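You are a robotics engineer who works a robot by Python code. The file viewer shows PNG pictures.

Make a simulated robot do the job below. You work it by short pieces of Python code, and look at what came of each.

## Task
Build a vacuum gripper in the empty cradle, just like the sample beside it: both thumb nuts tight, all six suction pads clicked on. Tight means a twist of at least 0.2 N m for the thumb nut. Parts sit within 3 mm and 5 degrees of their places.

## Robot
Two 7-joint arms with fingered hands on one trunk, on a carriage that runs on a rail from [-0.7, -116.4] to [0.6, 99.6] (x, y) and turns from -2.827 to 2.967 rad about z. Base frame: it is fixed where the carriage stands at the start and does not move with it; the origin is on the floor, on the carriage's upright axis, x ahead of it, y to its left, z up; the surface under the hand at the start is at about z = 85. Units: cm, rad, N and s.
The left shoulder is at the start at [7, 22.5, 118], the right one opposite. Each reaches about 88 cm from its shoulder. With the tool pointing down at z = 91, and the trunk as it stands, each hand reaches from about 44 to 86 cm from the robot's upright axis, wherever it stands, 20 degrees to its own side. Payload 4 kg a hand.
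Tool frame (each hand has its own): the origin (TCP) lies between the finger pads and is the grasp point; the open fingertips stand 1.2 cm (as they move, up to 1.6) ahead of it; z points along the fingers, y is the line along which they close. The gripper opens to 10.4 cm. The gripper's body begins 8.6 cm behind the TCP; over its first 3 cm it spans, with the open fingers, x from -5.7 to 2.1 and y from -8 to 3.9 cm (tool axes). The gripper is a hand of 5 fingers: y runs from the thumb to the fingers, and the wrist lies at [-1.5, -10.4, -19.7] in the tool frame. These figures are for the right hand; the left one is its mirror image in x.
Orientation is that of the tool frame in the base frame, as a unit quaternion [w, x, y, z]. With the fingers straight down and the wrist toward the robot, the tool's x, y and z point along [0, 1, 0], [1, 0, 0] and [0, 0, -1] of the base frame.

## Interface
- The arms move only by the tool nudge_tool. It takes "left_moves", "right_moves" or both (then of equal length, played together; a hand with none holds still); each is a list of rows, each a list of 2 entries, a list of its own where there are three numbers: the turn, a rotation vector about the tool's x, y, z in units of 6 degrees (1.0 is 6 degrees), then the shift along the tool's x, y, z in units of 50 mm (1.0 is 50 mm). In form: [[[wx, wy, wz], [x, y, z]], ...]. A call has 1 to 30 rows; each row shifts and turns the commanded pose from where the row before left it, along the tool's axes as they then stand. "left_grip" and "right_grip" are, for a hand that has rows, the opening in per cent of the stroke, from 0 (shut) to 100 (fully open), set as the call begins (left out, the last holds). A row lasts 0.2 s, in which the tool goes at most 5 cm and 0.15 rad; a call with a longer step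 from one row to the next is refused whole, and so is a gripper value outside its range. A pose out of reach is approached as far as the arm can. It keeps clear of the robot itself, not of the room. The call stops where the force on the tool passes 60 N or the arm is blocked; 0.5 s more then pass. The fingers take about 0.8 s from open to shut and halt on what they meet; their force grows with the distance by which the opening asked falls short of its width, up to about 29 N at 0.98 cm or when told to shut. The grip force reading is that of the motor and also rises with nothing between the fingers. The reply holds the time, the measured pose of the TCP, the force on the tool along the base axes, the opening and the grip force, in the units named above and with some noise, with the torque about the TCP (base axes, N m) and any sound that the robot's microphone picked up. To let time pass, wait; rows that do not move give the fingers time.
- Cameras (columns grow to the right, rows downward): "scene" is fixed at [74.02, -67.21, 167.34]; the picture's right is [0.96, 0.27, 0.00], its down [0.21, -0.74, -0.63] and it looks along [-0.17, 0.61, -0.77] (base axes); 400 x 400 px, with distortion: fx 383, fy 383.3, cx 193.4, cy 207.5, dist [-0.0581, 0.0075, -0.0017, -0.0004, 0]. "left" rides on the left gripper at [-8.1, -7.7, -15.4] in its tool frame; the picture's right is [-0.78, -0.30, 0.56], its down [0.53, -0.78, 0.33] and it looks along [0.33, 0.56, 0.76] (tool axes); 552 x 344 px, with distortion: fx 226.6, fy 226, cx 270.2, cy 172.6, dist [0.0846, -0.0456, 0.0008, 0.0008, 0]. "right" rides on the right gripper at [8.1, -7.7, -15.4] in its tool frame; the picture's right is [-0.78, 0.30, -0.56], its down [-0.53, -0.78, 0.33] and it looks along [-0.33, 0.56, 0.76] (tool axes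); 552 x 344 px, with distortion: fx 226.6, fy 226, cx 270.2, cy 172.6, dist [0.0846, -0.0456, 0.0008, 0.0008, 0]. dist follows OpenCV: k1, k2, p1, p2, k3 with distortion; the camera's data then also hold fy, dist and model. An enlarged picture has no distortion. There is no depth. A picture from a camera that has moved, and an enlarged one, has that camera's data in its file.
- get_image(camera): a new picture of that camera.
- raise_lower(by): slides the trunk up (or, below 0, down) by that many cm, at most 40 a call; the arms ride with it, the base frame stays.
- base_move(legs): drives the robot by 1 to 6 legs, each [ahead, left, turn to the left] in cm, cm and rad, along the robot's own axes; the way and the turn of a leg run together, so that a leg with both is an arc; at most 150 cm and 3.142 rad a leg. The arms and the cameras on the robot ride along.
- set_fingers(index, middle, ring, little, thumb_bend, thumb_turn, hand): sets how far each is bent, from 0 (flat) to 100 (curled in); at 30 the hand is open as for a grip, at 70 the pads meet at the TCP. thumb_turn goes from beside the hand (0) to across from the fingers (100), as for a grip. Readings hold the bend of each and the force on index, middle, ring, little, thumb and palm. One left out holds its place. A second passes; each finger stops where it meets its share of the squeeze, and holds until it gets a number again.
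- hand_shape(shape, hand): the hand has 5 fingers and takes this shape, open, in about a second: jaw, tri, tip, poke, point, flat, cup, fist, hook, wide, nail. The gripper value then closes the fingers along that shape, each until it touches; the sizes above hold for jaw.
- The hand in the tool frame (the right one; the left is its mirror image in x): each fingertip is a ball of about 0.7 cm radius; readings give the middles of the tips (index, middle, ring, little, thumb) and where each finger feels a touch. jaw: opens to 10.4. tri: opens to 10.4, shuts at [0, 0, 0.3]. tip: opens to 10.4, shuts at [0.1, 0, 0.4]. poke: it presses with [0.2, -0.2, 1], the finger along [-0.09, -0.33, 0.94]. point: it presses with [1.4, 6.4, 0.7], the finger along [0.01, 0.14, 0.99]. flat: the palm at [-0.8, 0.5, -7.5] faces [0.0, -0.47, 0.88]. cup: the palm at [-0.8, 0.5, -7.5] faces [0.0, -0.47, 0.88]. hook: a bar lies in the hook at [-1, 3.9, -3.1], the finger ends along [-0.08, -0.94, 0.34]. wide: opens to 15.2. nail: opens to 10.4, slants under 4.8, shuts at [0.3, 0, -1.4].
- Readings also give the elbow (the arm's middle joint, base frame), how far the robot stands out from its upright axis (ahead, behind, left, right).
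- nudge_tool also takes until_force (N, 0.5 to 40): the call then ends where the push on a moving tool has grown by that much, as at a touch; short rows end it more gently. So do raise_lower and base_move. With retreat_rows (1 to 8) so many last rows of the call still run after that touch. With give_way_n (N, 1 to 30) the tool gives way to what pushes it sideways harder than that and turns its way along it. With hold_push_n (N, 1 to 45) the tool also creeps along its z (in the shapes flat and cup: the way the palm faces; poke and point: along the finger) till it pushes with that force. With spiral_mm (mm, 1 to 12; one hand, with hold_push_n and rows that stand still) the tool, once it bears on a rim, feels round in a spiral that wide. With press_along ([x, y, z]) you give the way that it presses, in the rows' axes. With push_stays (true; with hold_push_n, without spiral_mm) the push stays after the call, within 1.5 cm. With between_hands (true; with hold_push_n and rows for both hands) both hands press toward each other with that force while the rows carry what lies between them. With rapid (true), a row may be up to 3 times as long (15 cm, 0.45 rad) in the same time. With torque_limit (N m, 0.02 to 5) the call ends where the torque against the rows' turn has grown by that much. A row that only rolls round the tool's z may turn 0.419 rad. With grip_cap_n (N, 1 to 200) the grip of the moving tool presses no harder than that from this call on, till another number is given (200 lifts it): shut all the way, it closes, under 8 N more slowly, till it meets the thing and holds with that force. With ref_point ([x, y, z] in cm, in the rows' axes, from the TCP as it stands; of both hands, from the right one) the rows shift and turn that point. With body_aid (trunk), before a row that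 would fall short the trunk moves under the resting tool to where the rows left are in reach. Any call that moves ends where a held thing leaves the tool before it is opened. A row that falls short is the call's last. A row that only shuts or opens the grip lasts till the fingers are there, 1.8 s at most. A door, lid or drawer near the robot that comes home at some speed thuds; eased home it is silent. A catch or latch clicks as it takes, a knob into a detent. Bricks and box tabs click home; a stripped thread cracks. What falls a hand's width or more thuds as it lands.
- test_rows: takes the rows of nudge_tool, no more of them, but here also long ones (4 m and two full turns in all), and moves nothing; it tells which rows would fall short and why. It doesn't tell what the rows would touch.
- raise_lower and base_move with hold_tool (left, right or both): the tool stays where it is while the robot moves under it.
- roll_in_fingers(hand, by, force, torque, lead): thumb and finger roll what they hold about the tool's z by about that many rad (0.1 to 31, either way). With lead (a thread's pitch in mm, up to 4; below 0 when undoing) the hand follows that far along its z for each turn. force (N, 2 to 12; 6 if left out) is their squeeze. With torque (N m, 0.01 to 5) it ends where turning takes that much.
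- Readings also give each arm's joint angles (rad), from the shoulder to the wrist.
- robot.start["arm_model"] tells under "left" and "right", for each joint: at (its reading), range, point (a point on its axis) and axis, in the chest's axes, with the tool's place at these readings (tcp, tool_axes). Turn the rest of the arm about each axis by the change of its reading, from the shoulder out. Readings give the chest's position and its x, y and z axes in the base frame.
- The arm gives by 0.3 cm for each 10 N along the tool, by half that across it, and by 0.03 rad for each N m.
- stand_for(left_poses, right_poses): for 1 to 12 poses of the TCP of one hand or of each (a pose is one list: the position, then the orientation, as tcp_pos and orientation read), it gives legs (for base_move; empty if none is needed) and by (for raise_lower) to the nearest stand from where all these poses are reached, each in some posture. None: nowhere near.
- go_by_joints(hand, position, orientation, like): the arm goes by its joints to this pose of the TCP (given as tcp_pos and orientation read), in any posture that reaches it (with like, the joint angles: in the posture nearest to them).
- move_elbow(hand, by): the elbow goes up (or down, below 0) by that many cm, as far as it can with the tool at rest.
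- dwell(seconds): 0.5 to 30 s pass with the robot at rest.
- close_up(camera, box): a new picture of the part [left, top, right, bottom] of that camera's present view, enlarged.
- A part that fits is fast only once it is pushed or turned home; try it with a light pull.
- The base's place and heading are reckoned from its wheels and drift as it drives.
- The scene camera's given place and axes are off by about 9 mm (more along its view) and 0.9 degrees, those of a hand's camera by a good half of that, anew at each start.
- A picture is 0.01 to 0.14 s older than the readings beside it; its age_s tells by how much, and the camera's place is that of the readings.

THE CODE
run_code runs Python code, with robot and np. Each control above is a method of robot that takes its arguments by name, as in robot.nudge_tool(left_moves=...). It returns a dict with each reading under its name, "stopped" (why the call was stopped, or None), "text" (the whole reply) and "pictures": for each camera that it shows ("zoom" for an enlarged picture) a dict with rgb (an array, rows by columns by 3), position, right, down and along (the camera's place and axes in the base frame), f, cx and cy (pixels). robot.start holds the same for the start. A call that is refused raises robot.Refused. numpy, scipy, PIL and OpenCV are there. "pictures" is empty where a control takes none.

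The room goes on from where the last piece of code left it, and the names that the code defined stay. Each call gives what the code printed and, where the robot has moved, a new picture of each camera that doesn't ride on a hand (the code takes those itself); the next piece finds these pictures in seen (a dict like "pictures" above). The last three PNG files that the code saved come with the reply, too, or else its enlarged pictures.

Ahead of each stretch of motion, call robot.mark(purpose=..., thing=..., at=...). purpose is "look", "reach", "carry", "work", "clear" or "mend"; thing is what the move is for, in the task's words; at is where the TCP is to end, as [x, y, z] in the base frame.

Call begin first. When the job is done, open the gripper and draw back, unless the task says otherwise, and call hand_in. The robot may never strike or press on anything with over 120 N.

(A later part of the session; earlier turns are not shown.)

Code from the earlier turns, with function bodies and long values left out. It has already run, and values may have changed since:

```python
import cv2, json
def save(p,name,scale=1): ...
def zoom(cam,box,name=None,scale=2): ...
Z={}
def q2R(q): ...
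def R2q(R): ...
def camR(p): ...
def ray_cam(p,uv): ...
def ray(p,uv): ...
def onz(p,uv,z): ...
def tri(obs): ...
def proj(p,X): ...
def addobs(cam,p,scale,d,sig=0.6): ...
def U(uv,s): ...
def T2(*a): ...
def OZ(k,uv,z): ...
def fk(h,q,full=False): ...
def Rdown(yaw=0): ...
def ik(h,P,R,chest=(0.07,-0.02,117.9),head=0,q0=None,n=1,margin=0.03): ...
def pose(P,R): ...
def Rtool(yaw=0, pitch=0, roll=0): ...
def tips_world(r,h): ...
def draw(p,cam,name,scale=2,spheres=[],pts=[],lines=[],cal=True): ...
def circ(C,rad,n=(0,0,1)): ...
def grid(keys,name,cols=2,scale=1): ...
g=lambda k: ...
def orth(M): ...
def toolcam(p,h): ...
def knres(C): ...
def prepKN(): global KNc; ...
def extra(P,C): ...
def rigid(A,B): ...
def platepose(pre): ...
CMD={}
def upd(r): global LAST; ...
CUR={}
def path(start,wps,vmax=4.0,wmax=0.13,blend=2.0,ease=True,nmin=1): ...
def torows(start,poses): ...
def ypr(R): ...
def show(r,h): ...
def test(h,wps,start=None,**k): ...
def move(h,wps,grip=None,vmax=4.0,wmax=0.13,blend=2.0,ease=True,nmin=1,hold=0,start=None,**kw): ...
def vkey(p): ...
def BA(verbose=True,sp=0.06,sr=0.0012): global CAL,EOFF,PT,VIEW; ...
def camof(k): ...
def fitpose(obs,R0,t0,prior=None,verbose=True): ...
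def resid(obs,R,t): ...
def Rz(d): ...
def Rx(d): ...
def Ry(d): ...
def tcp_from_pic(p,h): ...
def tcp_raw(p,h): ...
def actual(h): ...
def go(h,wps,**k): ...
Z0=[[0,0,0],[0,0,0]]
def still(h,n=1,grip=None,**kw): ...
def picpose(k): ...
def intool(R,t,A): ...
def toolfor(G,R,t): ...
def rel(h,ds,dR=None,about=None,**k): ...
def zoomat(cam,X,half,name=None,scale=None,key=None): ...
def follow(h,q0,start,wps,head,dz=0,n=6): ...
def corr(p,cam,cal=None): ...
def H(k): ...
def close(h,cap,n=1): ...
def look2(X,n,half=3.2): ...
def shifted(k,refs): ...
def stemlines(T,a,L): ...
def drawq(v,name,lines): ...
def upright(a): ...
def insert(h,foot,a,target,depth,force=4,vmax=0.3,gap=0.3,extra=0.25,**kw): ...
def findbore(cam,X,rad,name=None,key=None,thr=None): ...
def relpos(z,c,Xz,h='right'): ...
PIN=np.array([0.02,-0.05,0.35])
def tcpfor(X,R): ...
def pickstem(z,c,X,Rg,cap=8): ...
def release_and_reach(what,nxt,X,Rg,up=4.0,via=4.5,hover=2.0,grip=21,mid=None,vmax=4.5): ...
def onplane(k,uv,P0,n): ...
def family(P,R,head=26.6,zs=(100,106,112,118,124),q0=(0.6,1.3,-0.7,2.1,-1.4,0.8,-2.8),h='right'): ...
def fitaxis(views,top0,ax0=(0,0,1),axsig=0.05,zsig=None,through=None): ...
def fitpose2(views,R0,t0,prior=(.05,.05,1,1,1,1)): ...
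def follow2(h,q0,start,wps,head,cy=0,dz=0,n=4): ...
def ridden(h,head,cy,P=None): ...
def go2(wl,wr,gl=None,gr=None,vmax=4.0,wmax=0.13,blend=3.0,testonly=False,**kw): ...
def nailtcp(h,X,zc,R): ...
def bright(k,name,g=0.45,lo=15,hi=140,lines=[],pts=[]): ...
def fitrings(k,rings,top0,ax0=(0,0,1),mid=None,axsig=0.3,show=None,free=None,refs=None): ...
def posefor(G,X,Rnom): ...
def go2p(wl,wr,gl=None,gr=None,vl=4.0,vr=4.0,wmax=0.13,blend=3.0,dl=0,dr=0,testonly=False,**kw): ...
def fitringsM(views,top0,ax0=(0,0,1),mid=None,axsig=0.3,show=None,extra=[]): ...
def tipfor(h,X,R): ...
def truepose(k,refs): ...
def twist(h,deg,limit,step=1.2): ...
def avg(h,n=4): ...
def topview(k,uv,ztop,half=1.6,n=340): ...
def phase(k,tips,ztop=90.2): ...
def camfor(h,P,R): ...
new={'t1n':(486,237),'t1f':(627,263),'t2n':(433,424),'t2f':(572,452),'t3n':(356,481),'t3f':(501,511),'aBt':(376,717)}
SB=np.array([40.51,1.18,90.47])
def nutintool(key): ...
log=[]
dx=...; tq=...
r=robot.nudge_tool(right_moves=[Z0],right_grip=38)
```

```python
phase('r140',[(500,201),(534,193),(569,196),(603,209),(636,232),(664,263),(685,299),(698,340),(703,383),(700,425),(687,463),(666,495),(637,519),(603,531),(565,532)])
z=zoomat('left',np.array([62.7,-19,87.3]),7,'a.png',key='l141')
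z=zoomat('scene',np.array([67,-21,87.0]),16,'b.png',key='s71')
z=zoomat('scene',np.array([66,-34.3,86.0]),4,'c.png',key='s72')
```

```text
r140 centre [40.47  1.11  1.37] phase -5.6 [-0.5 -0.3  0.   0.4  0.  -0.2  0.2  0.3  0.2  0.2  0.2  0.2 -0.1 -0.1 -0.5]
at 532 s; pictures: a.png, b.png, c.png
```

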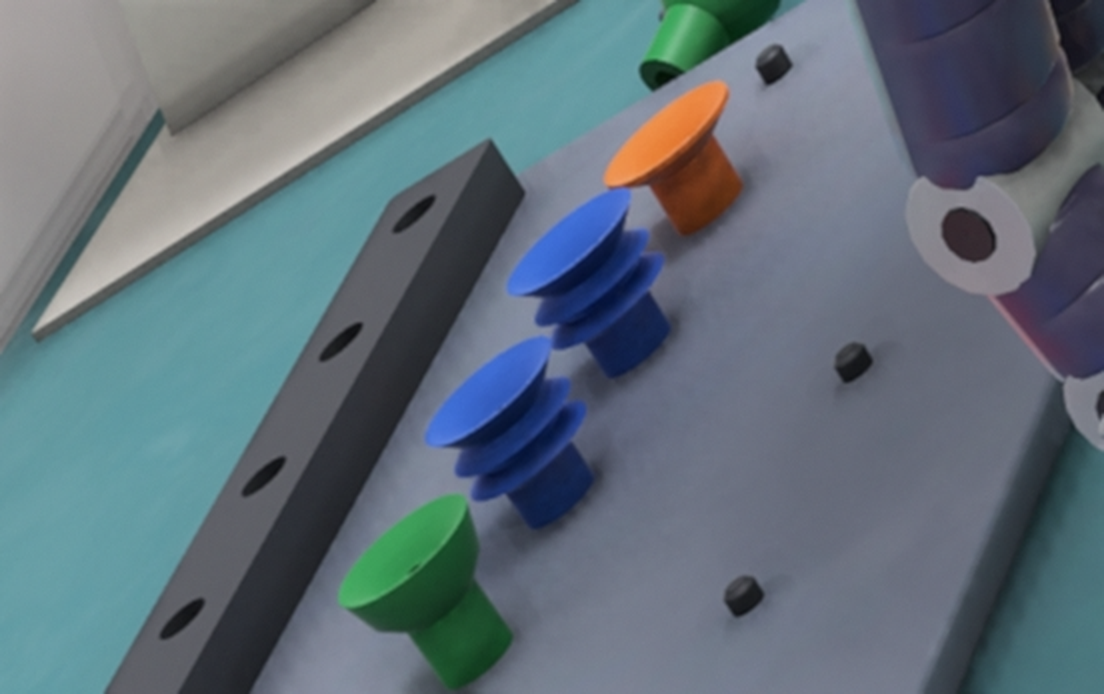

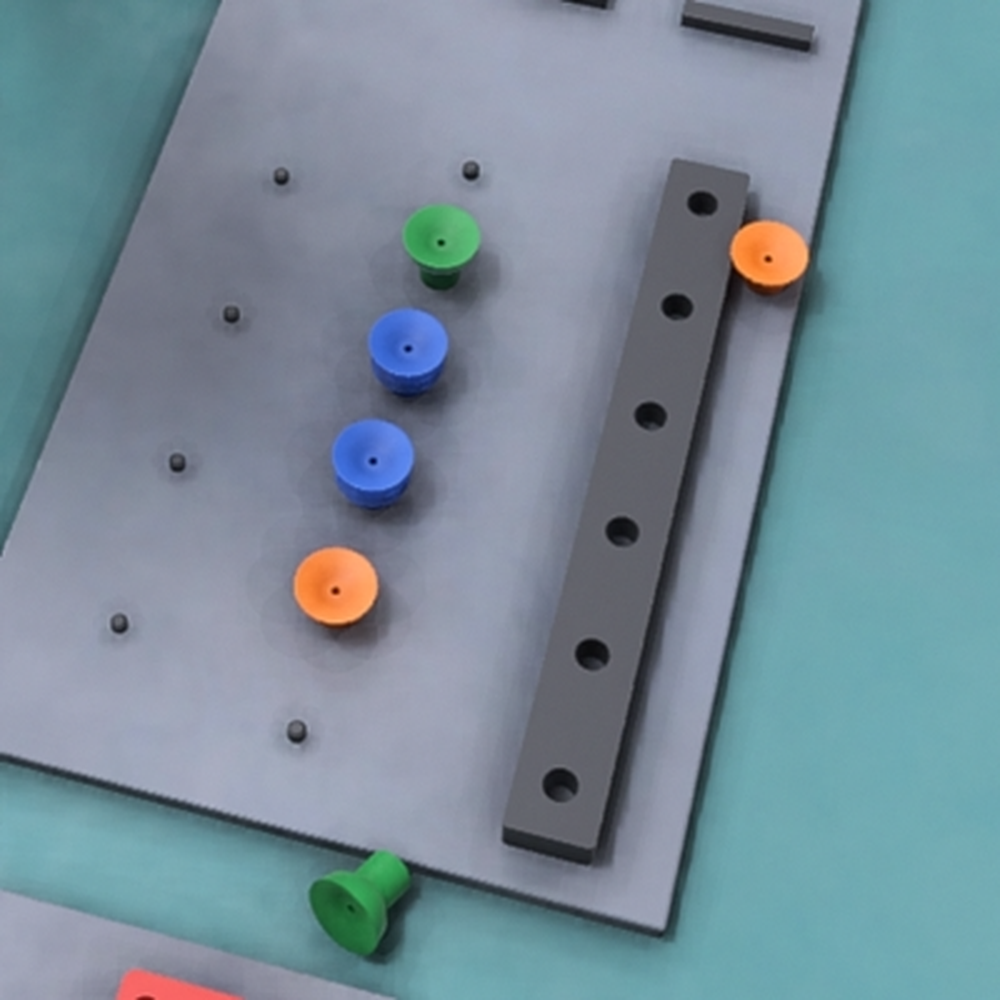

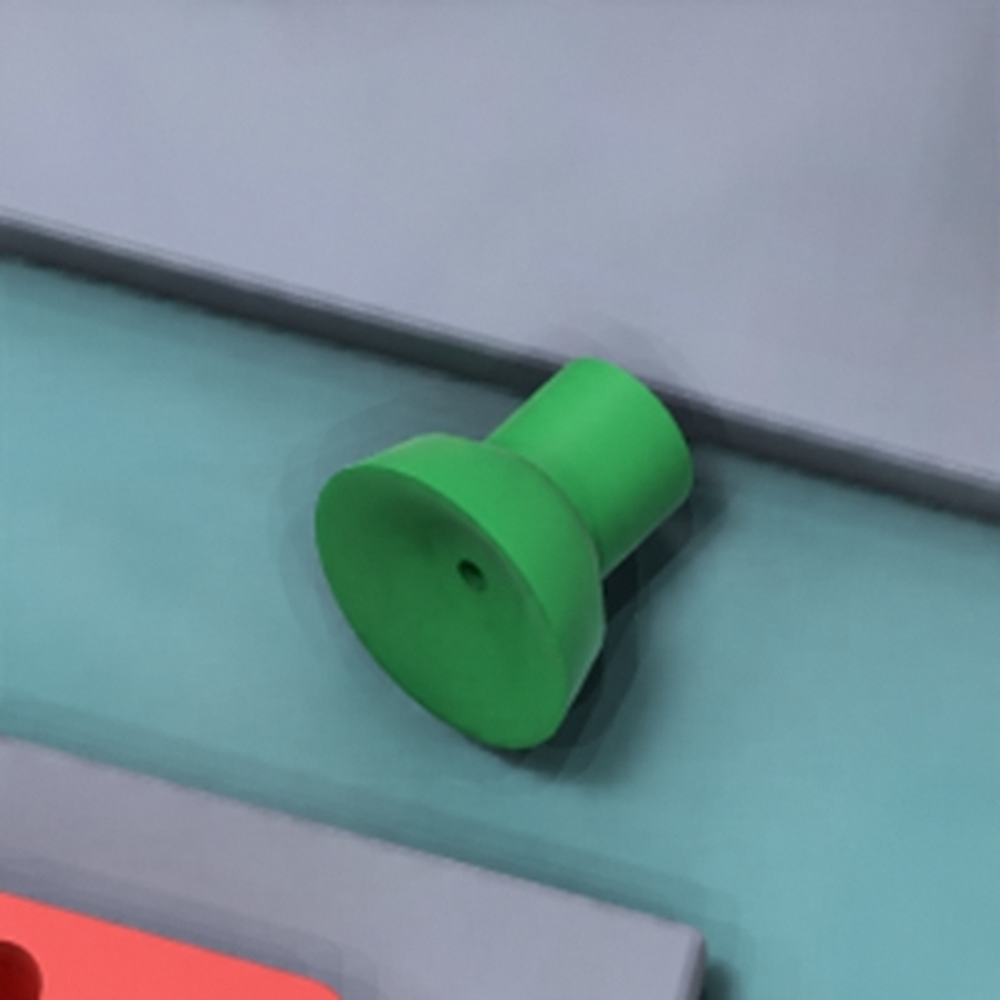

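```python
AR=actual('right'); RP=Rtool(10); O2=PT['O2']
w=[(AR[0]+[0,0,4.8],AR[1]),(np.array([54,-7,96.]),Rtool(-10)),(np.array([62.3,-23.5,93.5]),RP),(np.array([O2[0],O2[1],91.0]),RP)]
print(test('right',w+[(np.array([O2[0],O2[1],87.6]),RP)]))
robot.mark(purpose="reach",thing="orange suction pad",at=[float(O2[0]),float(O2[1]),87.7])
r=go('right',w,vmax=3.8,blend=3)
r=robot.hand_shape(shape='tip',hand='right'); upd(r)
z=zoomat('right',O2+[0,1.5,0.3],4.5,'a.png',key='r142')
z=zoomat('left',np.array([40.6,9.2,91]),7,'b.png',key='l142'); z=zoomat('scene',np.array([40.6,9,89]),11,'c.png',key='s73')
```

```text
every row is in reach
right fingertips at the last pose, as now bent (base frame): [[65.2, -24.1, 87.1], [65.5, -25.8, 87.1], [62.4, -28.0, 93.1], [62.5, -29.2, 93.8], [59.9, -25.8, 87.2]]
right t 535.2 stop None pos [62.72, -25.54, 90.88] ypr [9.2 0.1 0.2] F [1.4, -0.5, -0.3] T [-0.02, -0.03, 0.01] w 4.01 gf 0.0 ff [0.1, 0.0, 0.0, 0.0, 0.0, 0.1]
   rows 14 err [ 0.   -0.06 -0.12] [ 0.24  0.1  -0.76]
at 540 s; pictures: scene, a.png, b.png, c.png
```

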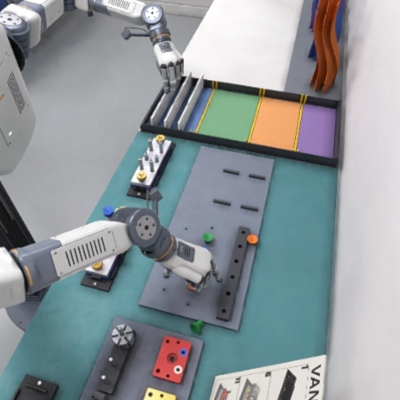

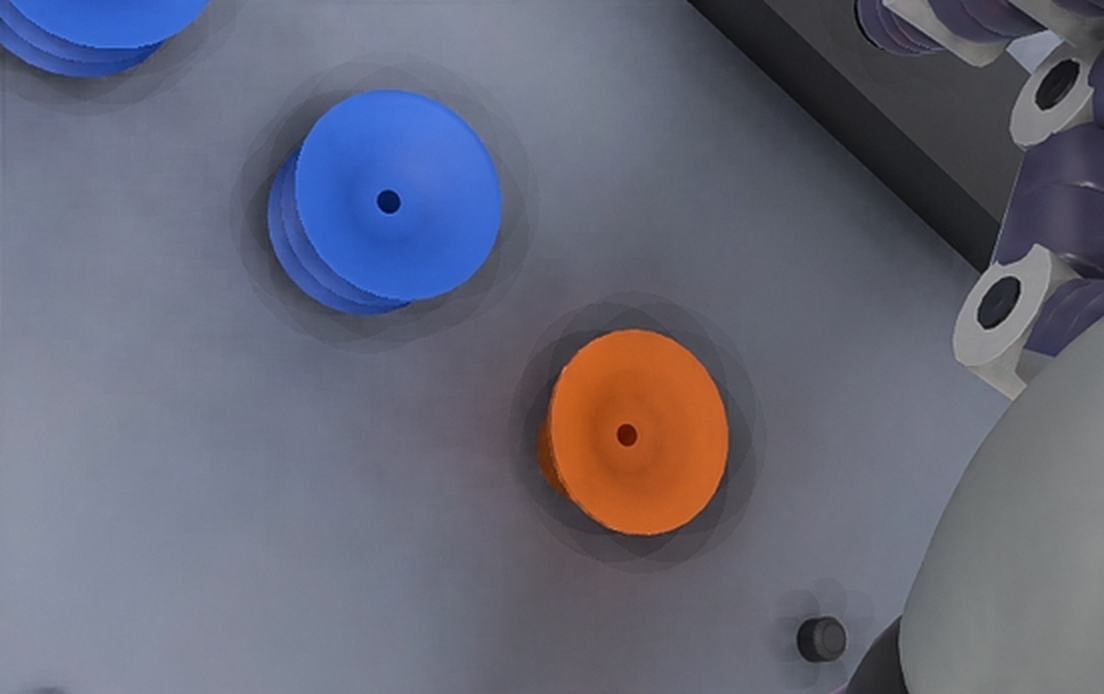

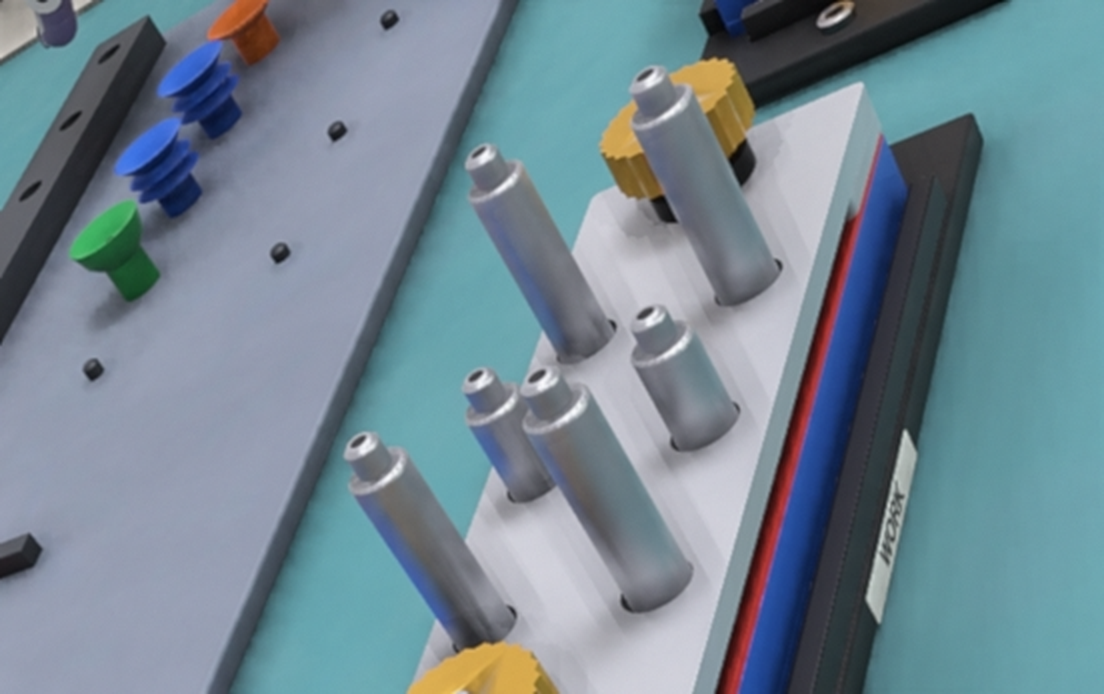

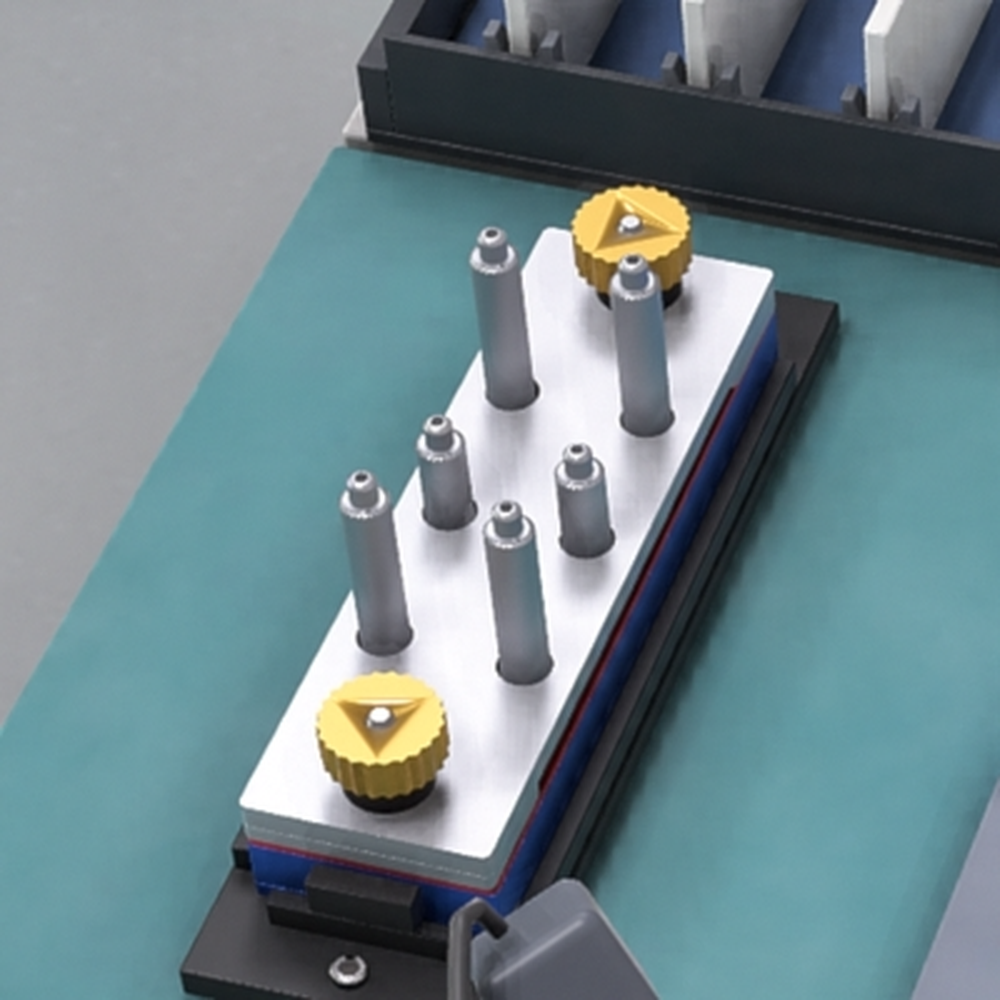

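```python
o=T2(('r142',(639,432)),('s71',(336,586.5))); ob=T2(('r142',(627,434)),('s71',(336,590))); print('orange rim',o,'bore',ob)
b=T2(('r142',(398,194)),('s71',(373,457))); bb=T2(('r142',(388,202)),('s71',(373,461))); print('blue rim',b,'bore',bb)
print('peg',T2(('r142',(827,637)),('s71',(296,728))))
print('r orange',[round(float(np.linalg.norm(OZ('r142',uv,o[0][2])-o[0])),2) for uv in [(551,420),(634,329),(728,437),(643,535)]],'r blue',[round(float(np.linalg.norm(OZ('r142',uv,b[0][2])-b[0])),2) for uv in [(296,185),(390,89),(501,203),(405,300)]])
ql,_=shifted('l141',[(o[0],(667.5,135.5)),(b[0],(569.5,241.5))])
G=OZ('s71',(441.5,238),b[0][2]); B1_=OZ('s71',(408.5,344.5),b[0][2])
draw(dict(Z['l141'],**{n:ql[n] for n in ['position','right','down','along']}),'left','a.png',2,lines=[circ(X,1.3) for X in (o[0],b[0],G,B1_)]+[circ([X[0],X[1],85.62],0.65) for X in (o[0],b[0],G,B1_)],cal=False)
print(G,B1_)
for k,uv in {'t1n':(491,234),'t1f':(634,260),'t2n':(438,423),'t2f':(578,450),'t3n':(361,478),'t3f':(506,508)}.items():
    d=OZ('s73',uv,PT[k][2])-OZ('s63',new[k],PT[k][2]); print(k,d.round(2))
```

```text
orange rim (array([ 62.673, -25.519,  87.105]), [0.07, 0.07]) bore (array([ 62.671, -25.493,  86.829]), [0.06, 0.06])
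blue rim (array([ 62.716, -21.111,  87.768]), [0.05, 0.05]) bore (array([ 62.703, -21.104,  87.486]), [0.06, 0.06])
peg (array([ 62.619, -29.874,  85.979]), [0.04, 0.04])
r orange [1.26, 1.27, 1.35, 1.35] r blue [1.24, 1.28, 1.34, 1.34]
   l141 shift [-0.116  0.042 -0.256]
[ 62.807 -12.252  87.768] [ 62.787 -16.666  87.768]
t1n [0.07 0.12 0.  ]
t1f [0.12 0.13 0.  ]
t2n [0.09 0.06 0.  ]
t2f [0.1  0.09 0.  ]
t3n [0.07 0.11 0.  ]
t3f [0.07 0.11 0.  ]
at 540 s; pictures: a.png
```

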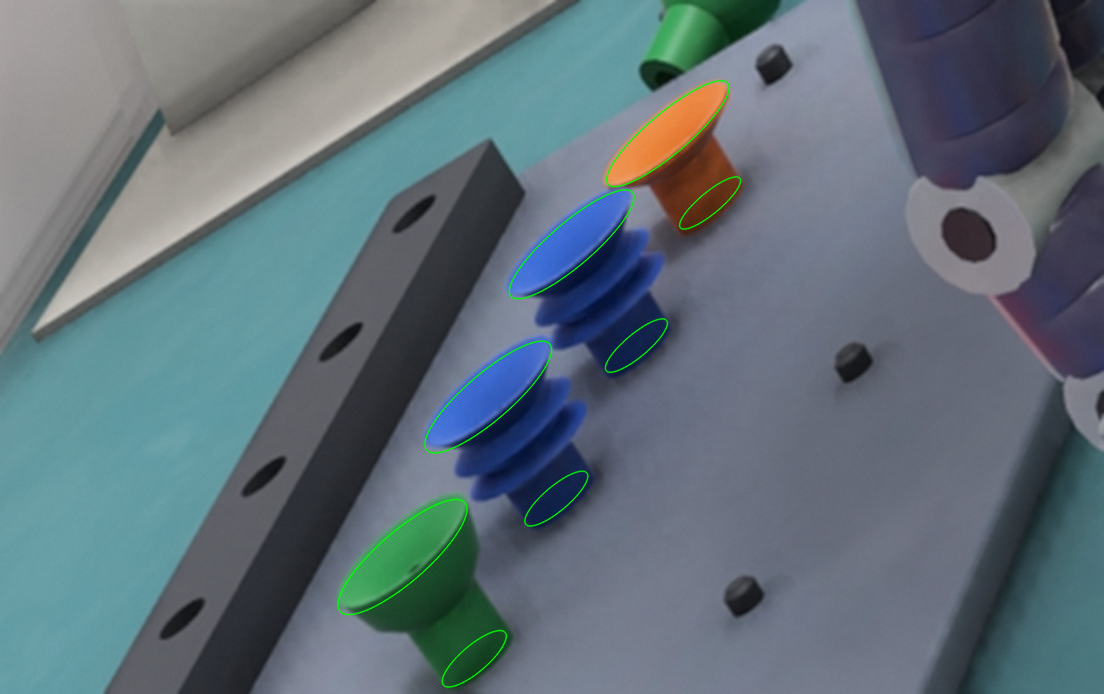

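```python
for k in ['t1n','t1f','t2n','t2f','t3n','t3f']: PT[k]=PT[k]+np.array([0.085,0.10,0])
X=relpos(Z['r142'],U((639,432),2),87.1); print(X)
Xg=np.array([X[0],X[1],87.12])
r=go('right',[(tipfor('right',Xg+[0,0,1.5],RP),RP),(tipfor('right',Xg,RP),RP)],vmax=1.0,blend=0.4,grip=36)
def rimintool(key,X,zr,name='a.png',col=None):
    z=zoomat('right',X,2.8,key=key); P,R=picpose(key); q=corr(z,'right'); A=actual('right')
    hsv=cv2.cvtColor(np.asarray(z['rgb']).astype(np.uint8),cv2.COLOR_RGB2HSV).astype(float)
    Pe=0.5*(P+A[0]); C=P+R@PIN; C[2]=zr+P[2]-Pe[2]
    draw(z,'right',name,2,pts=[C],lines=[circ(C,1.3)]); print('pinch centre z',(Pe+R@PIN)[2].round(2),'rim z',zr)
rimintool('r143',Xg,87.1)
z=zoomat('left',Xg,4,'b.png',key='l143')
```

```text
[ 62.716 -25.525  87.071]
right t 544.0 stop None pos [62.89, -25.41, 87.67] ypr [ 9.7 -0.3  0.2] F [0.3, 0.0, -0.4] T [0.02, -0.01, -0.01] w 3.68 gf 0.0 ff [0.0, 0.1, 0.0, 0.1, 0.0, 0.0]
   rows 5 err [0.12 0.13 0.2 ] [ 0.26 -0.22 -0.34]
pinch centre z 87.23 rim z 87.1
at 544 s; pictures: scene, a.png, b.png
```

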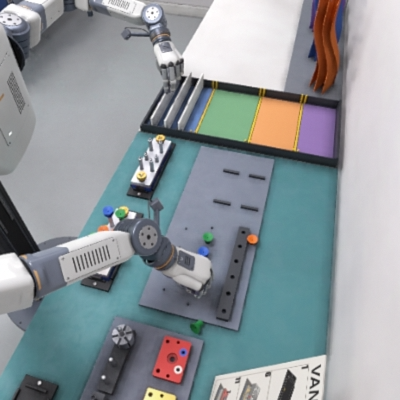

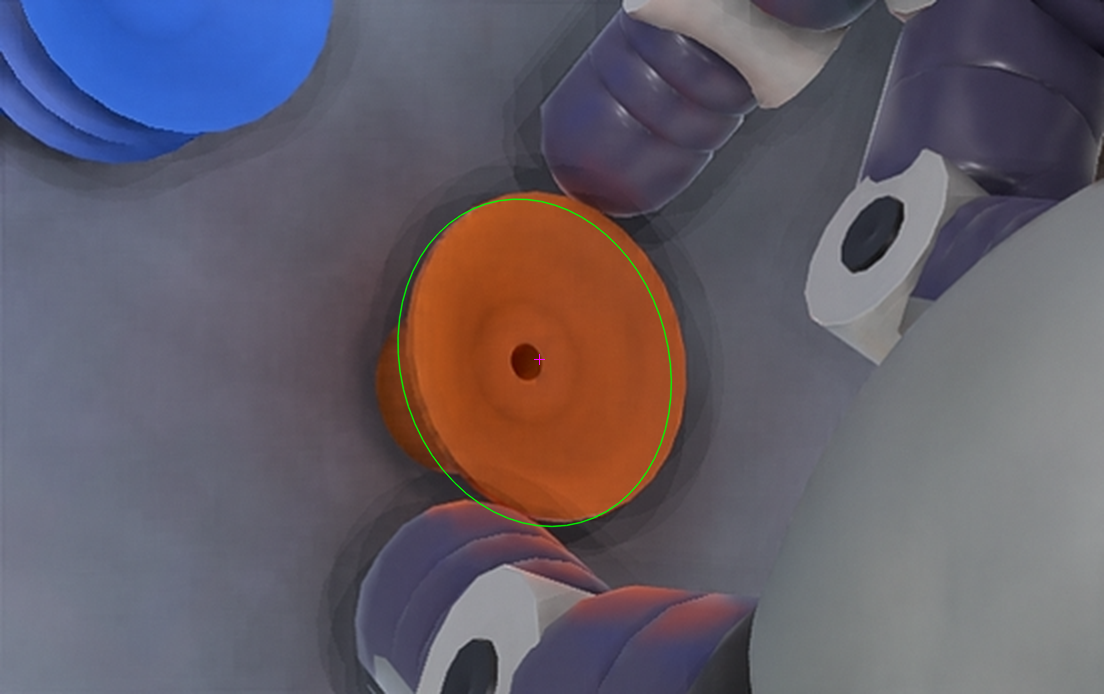

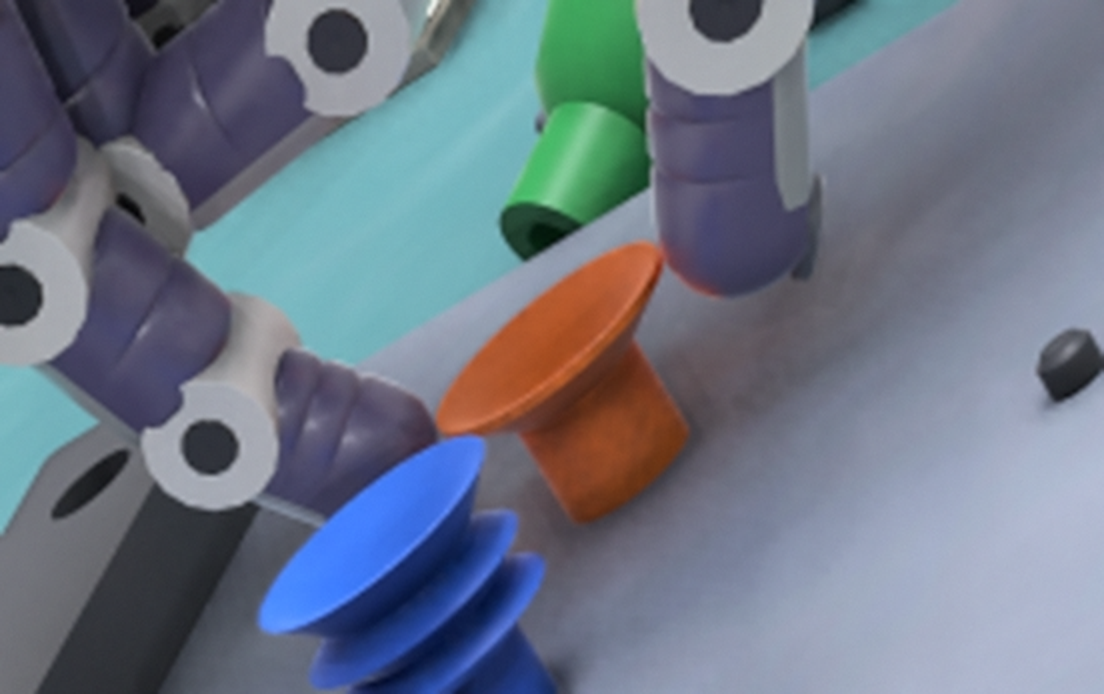

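```python
r=close('right',10)
rimintool('r144',Xg,87.2)
z=zoomat('left',Xg,4,'b.png',key='l144')
```

```text
right t 545.3 stop None pos [62.89, -25.41, 87.69] ypr [ 9.7 -0.3  0.1] F [0.9, -0.5, 0.2] T [0.03, 0.04, 0.0] w 1.66 gf 9.9 ff [6.8, 0.0, 0.1, 0.0, 6.5, 0.0]
   tips [[0.08, 0.94, 0.22], [-0.84, -0.44, -5.13], [-2.46, -0.64, -5.96], [-3.46, -0.78, -6.52], [0.02, -1.31, 0.09]] touch [[0.03, 0.8, -0.12], None, None, None, [0.1, -0.76, -0.13]] mean [-0.15, -0.05, -0.15]
pinch centre z 87.25 rim z 87.2
at 545 s; pictures: scene, a.png, b.png
```

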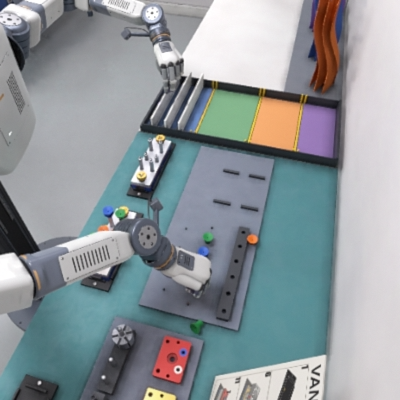

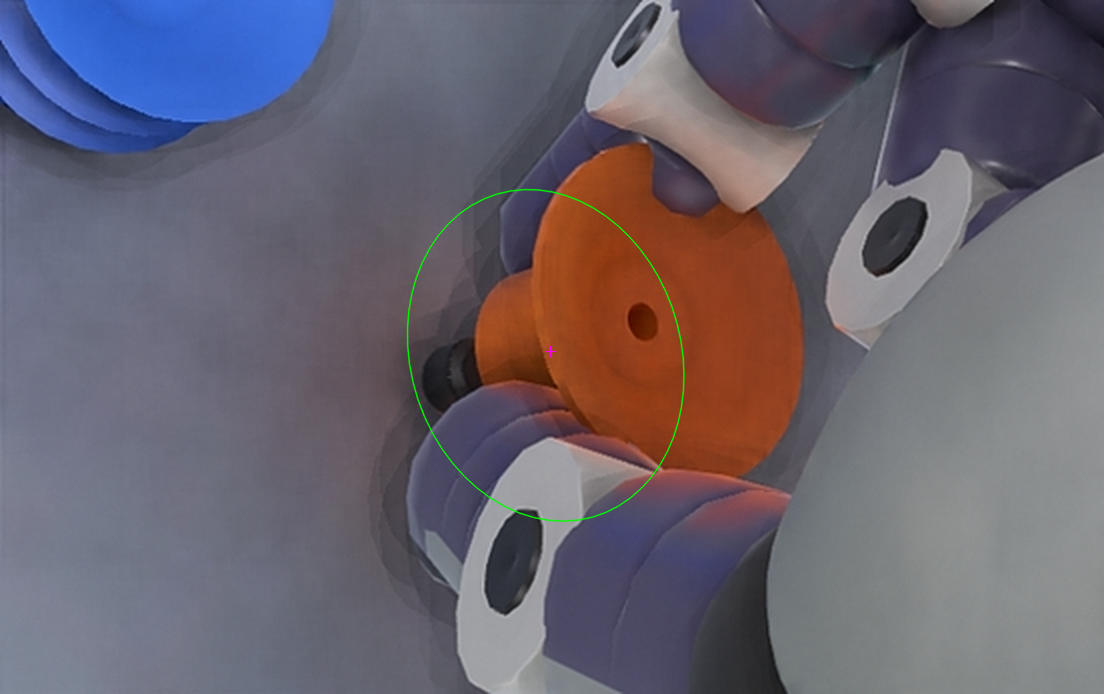

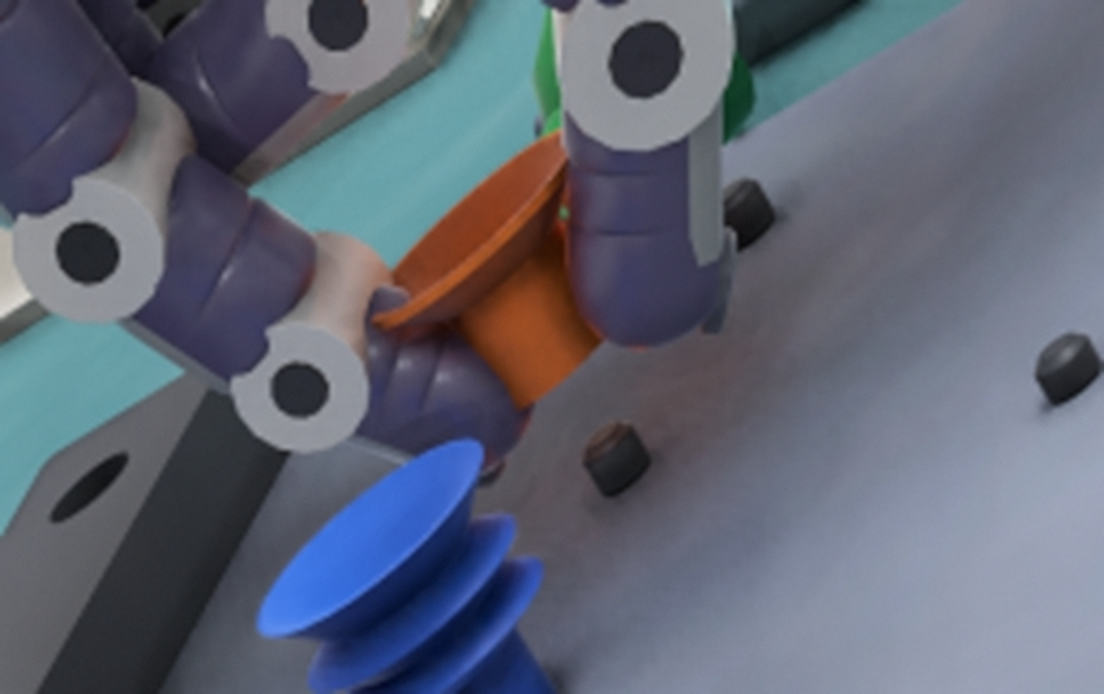

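```python
B2r=np.array([62.72,-21.1,87.8]); pegO=np.array([62.68,-25.5,86.0])
vr=('r144',None,[(0,0.28,[(643,321)]),(1.3,0,[(537,290),(545,225),(590,162),(640,143),(785,250),(803,350),(790,425),(740,474)]),(0.68,1.5,[(476,340),(487,295),(483,375)])],2)
vl=('l144',[(B2r,(372,538)),(pegO,(610,446))],[(1.3,0,[(373,322),(555,133),(440,232),(480,262)]),(0.68,1.5,[(524,405),(597,345),(562,380)])],3)
P,R=picpose('r144')
T,a=fitringsM([vr,vl],P+[0,0,0.7],axsig=0.4,show=True)
print('in tool: top',R.T@(T-P),'foot',R.T@(T-1.5*a-P),'axis',R.T@a)
T,a=fitringsM([vr],P+[0,0,0.7],axsig=0.4,mid=(P+R@np.array([0.05,-0.15,0.15]),0.9,0.15))
print('in tool: top',R.T@(T-P),'foot',R.T@(T-1.5*a-P),'axis',R.T@a)
```

```text
l144 shift [-0.108 -0.004 -0.199]
top [ 62.855 -25.62   88.442] axis [ 0.039 -0.06   0.997] tilt 4.1 res [ 2.4 -0.2 -1.3 -0.4 -0.1  1.1  3.5  2.2  3.5 -0.3  2.5  2.2  1.9 -1.4  2.6 -2.1  1.3  1.1  1.5  1.8 -0.1  0.1]
in tool: top [-0.197  0.123 -0.854] foot [-0.104  0.074  0.642] axis [-0.062  0.033 -0.998]
top [ 62.681 -25.502  88.721] axis [ 0.021 -0.083  0.996] tilt 4.9 res [ 2.8 -0.2 -1.3  0.1 -0.5 -0.5  1.6  1.   2.4 -2.1  1.1  0.1  0.8  0.8 -0.1  2.6 -0.1  0.2]
in tool: top [-0.051 -0.027 -1.133] foot [ 0.072 -0.045  0.362] axis [-0.082  0.012 -0.997]
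at 545 s; pictures: a.png, b.png
```

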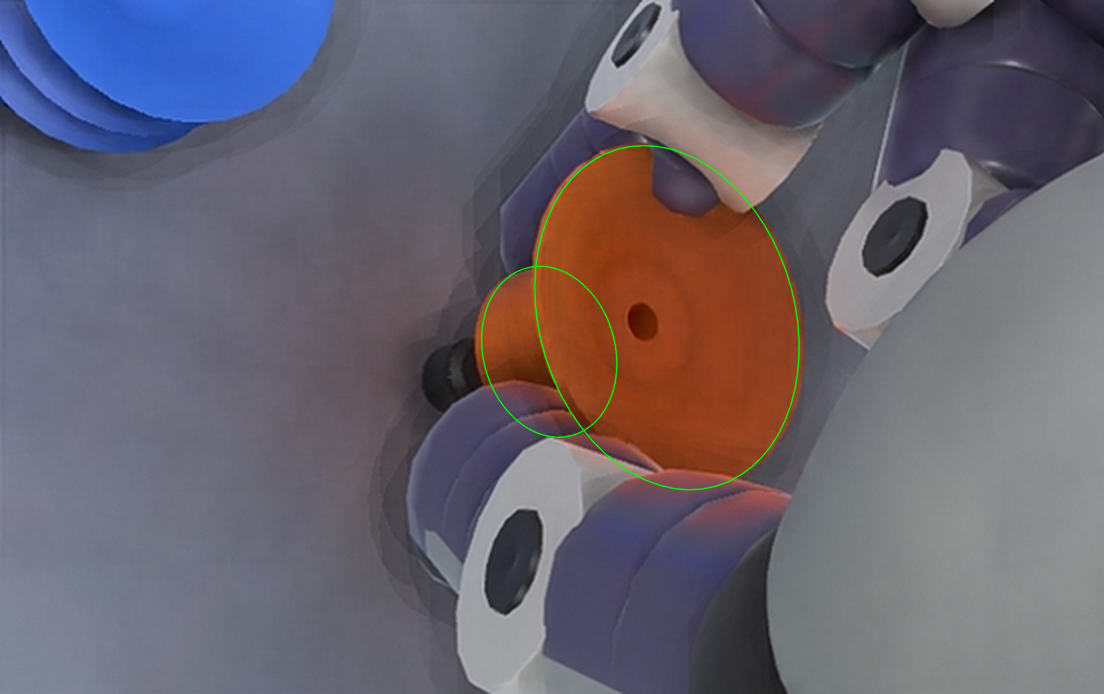

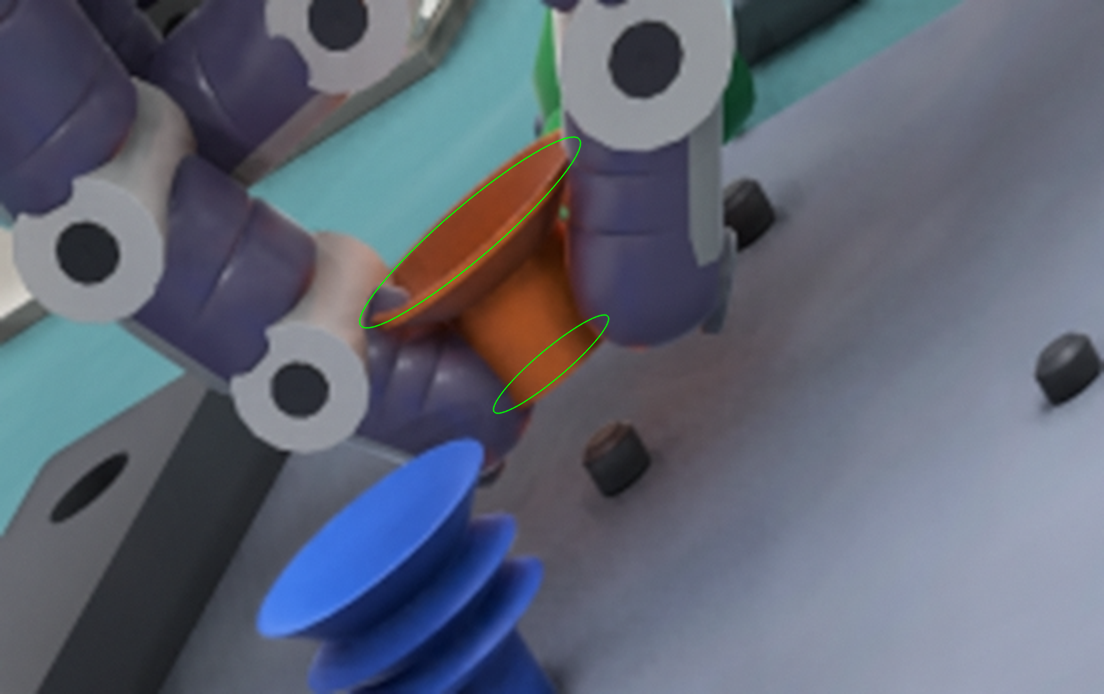

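```python
GP=(np.array([0.0,-0.08,0.48]),np.array([-0.075,0.015,-0.997]))
AR=actual('right')
for yw in [57,50]:
    Pp_,Rp_=posefor(GP,PT['t2f']+[0,0,0.5],Rtool(yw)); print(Pp_,ypr(Rp_))
    w=[(AR[0]+[0,0,5],AR[1]),(np.array([53,-3,96.5]),Rtool(35)),(Pp_+[1.5,-0.8,4.2],Rp_),(Pp_+[0,0,2.8],Rp_),(Pp_,Rp_)]
    print(test('right',w+[(Pp_-[0,0,1.2],Rp_),(Pp_+[-3.2,0,-1.2],Rp_),(Pp_+[-3.2,-4,3.5],Rp_),(Pp_+[-3.2,4,3.5],Rp_)]).split('\n')[0])
follow2('right',LAST['right_joint angles'],AR,w+[(Pp_+[-3.2,0,-1.2],Rp_),(Pp_+[-3.2,-4,3.5],Rp_),(Pp_+[-3.2,4,3.5],Rp_)],14,-8)
```

```text
[42.214  9.361 92.08 ] [57.032 -0.86  -4.302]
every row is in reach
[42.224  9.359 92.08 ] [50.032 -0.86  -4.302]
every row is in reach
   [ 63. -25.  93.] yaw 10 e 0.0 q [ 1.86  1.14 -2.11  1.94 -2.16  0.9  -2.01] elbow [ 35. -54. 122.]
   [53. -3. 96.] yaw 35 e 0.0 q [ 1.86  0.68 -1.96  2.05 -2.1   0.98 -1.91] elbow [ 43. -41. 125.]
   [44.  9. 96.] yaw 50 e 0.0 q [ 1.81  0.32 -1.87  2.05 -2.16  1.08 -1.84] elbow [ 46. -29. 125.]
   [42.  9. 95.] yaw 50 e 0.0 q [ 1.78  0.28 -1.88  2.06 -2.21  1.11 -1.78] elbow [ 46. -28. 124.]
   [42.  9. 92.] yaw 50 e 0.0 q [ 1.72  0.27 -1.92  2.05 -2.29  1.1  -1.75] elbow [ 46. -27. 122.]
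   [39.  9. 91.] yaw 50 e 0.0 q [ 1.69  0.23 -1.92  2.11 -2.35  1.17 -1.65] elbow [ 46. -26. 121.]
   [39.  5. 96.] yaw 50 e 0.0 q [ 1.8   0.36 -1.87  2.25 -2.24  1.18 -1.7 ] elbow [ 46. -30. 125.]
   [39. 13. 96.] yaw 50 e 0.0 q [ 1.77  0.14 -1.83  2.01 -2.18  1.18 -1.72] elbow [ 45. -23. 124.]
at 545 s; pictures: scene
```

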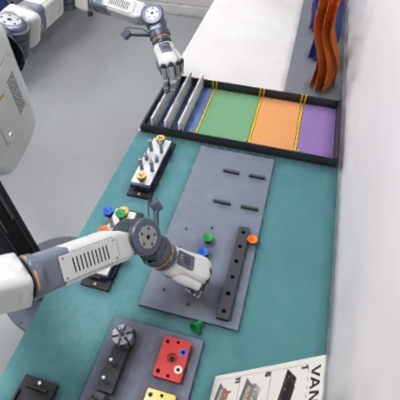

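```python
Pp_,Rp_=posefor(GP,PT['t2f']+[0,0,0.5],Rtool(57))
w=[(AR[0]+[0,0,5],AR[1]),(np.array([53,-3,96.5]),Rtool(38)),(Pp_+[1.5,-0.8,4.2],Rp_),(Pp_+[0,0,3.0],Rp_),(Pp_+[0,0,0.2],Rp_)]
robot.mark(purpose="carry",thing="orange suction pad",at=[float(v) for v in Pp_-[0,0,1.1]])
r=go('right',w,vmax=3.5,blend=2.5,hold=1); print(r.get('right_touch'))
z=zoomat('right',PT['t2f']+[0,0,0.8],5.0,'a.png',key='r145'); z=zoomat('left',PT['t2f']+[0,0,1.0],3.6,'b.png',key='l145')
```

```text
right t 549.2 stop None pos [42.21, 9.35, 92.1] ypr [57.3 -0.8 -4.1] F [0.2, -0.5, -0.2] T [-0.02, 0.02, 0.0] w 1.38 gf 9.8 ff [8.4, 0.0, 0.1, 0.1, 7.8, 0.0]
   rows 18 err [-0.   -0.01 -0.18] [0.11 0.22 0.23]
[[0.1, 0.74, -0.1], None, None, None, [0.21, -0.97, -0.18]]
at 549 s; pictures: scene, a.png, b.png
```

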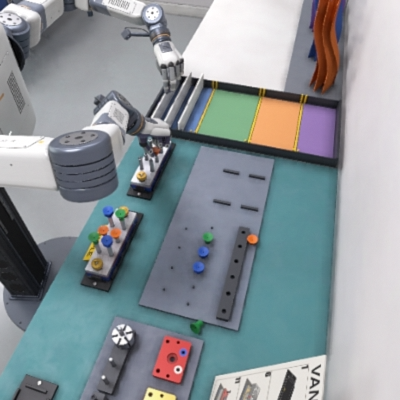

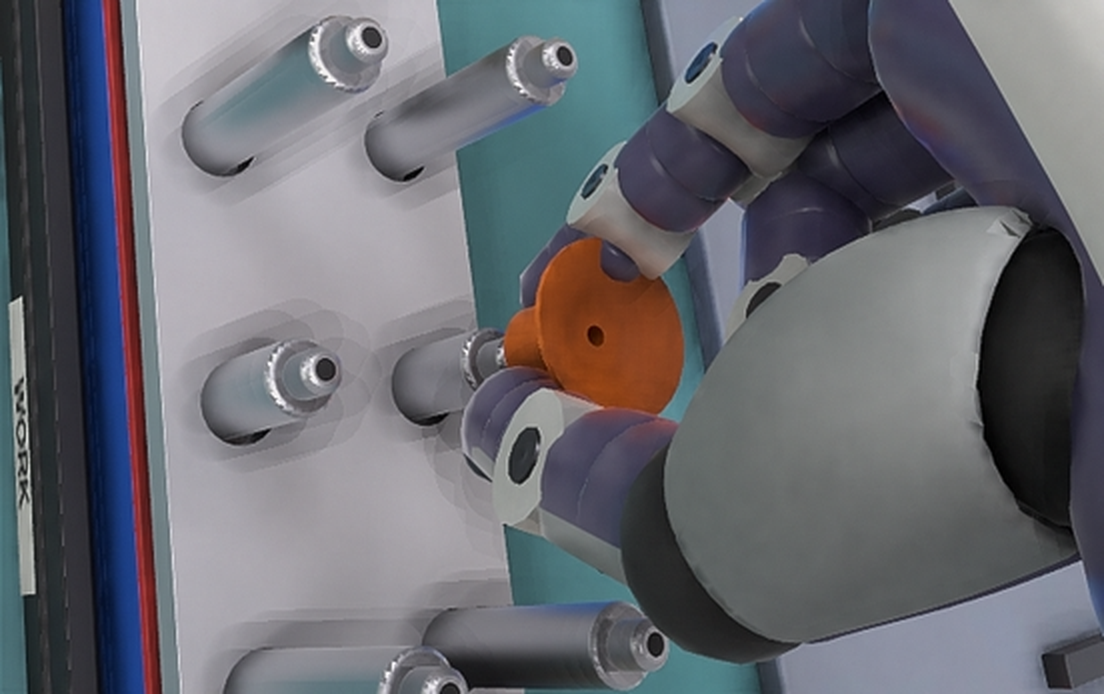

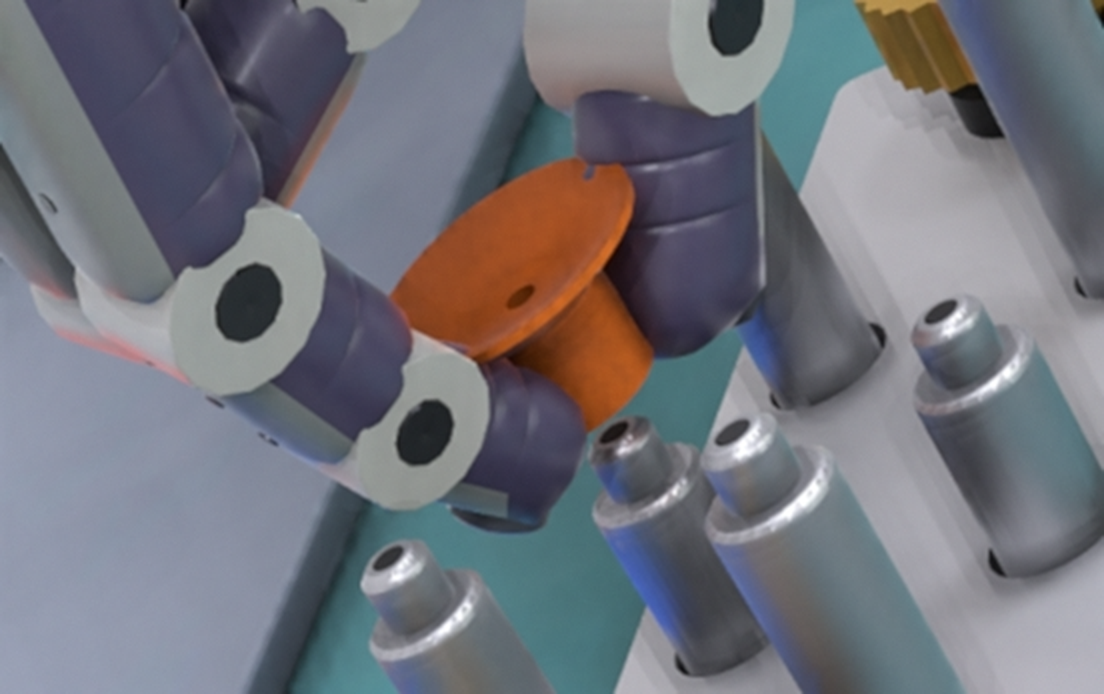

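```python
vr=('r145',[(PT['t1n'],(371,37)),(PT['t1f'],(563,57)),(PT['t2n'],(324,369)),(PT['t3f'],(655,645))],[(0,0.28,[(595,335)]),(1.3,0,[(538,310),(546,270),(585,238),(683,345),(676,390),(660,413)]),(0.68,1.5,[(503,345),(512,320)])],1.2)
vl=('l145',[(PT['t2f'],(613,433)),(PT['t1n'],(732,432)),(PT['t2n'],(940,312)),(PT['t1f'],(388,558))],[(0,0.28,[(521,297)]),(1.3,0,[(580,158),(625,175),(631,205),(430,247),(392,295),(510,185)]),(0.68,1.5,[(654,358),(630,397),(590,428)])],2.5)
T,a=fitringsM([vr,vl],PT['t2f']+[0,0,2.1],axsig=0.4,show=True,extra=[circ(PT['t2f'],0.2),circ(PT['t2f']-[0,0,0.6],0.53)])
foot=T-1.5*a; print('foot',foot,PT['t2f'])
```

```text
r145 shift [ 0.005 -0.084  0.055]
   l145 shift [ 0.001  0.032 -0.048]
top [42.304  9.304 93.11 ] axis [0.033 0.073 0.997] tilt 4.6 res [ 2.2  0.2 -1.7 -1.   0.7  2.3  1.5  0.8  1.5  1.2 -1.8 -1.7  0.2 -0.4  1.2  1.1  1.6  0.3  1.6  1.1  0.3 -0.  -0.2]
foot [42.255  9.195 91.615] [42.205  9.28  91.1  ]
at 549 s; pictures: a.png, b.png
```

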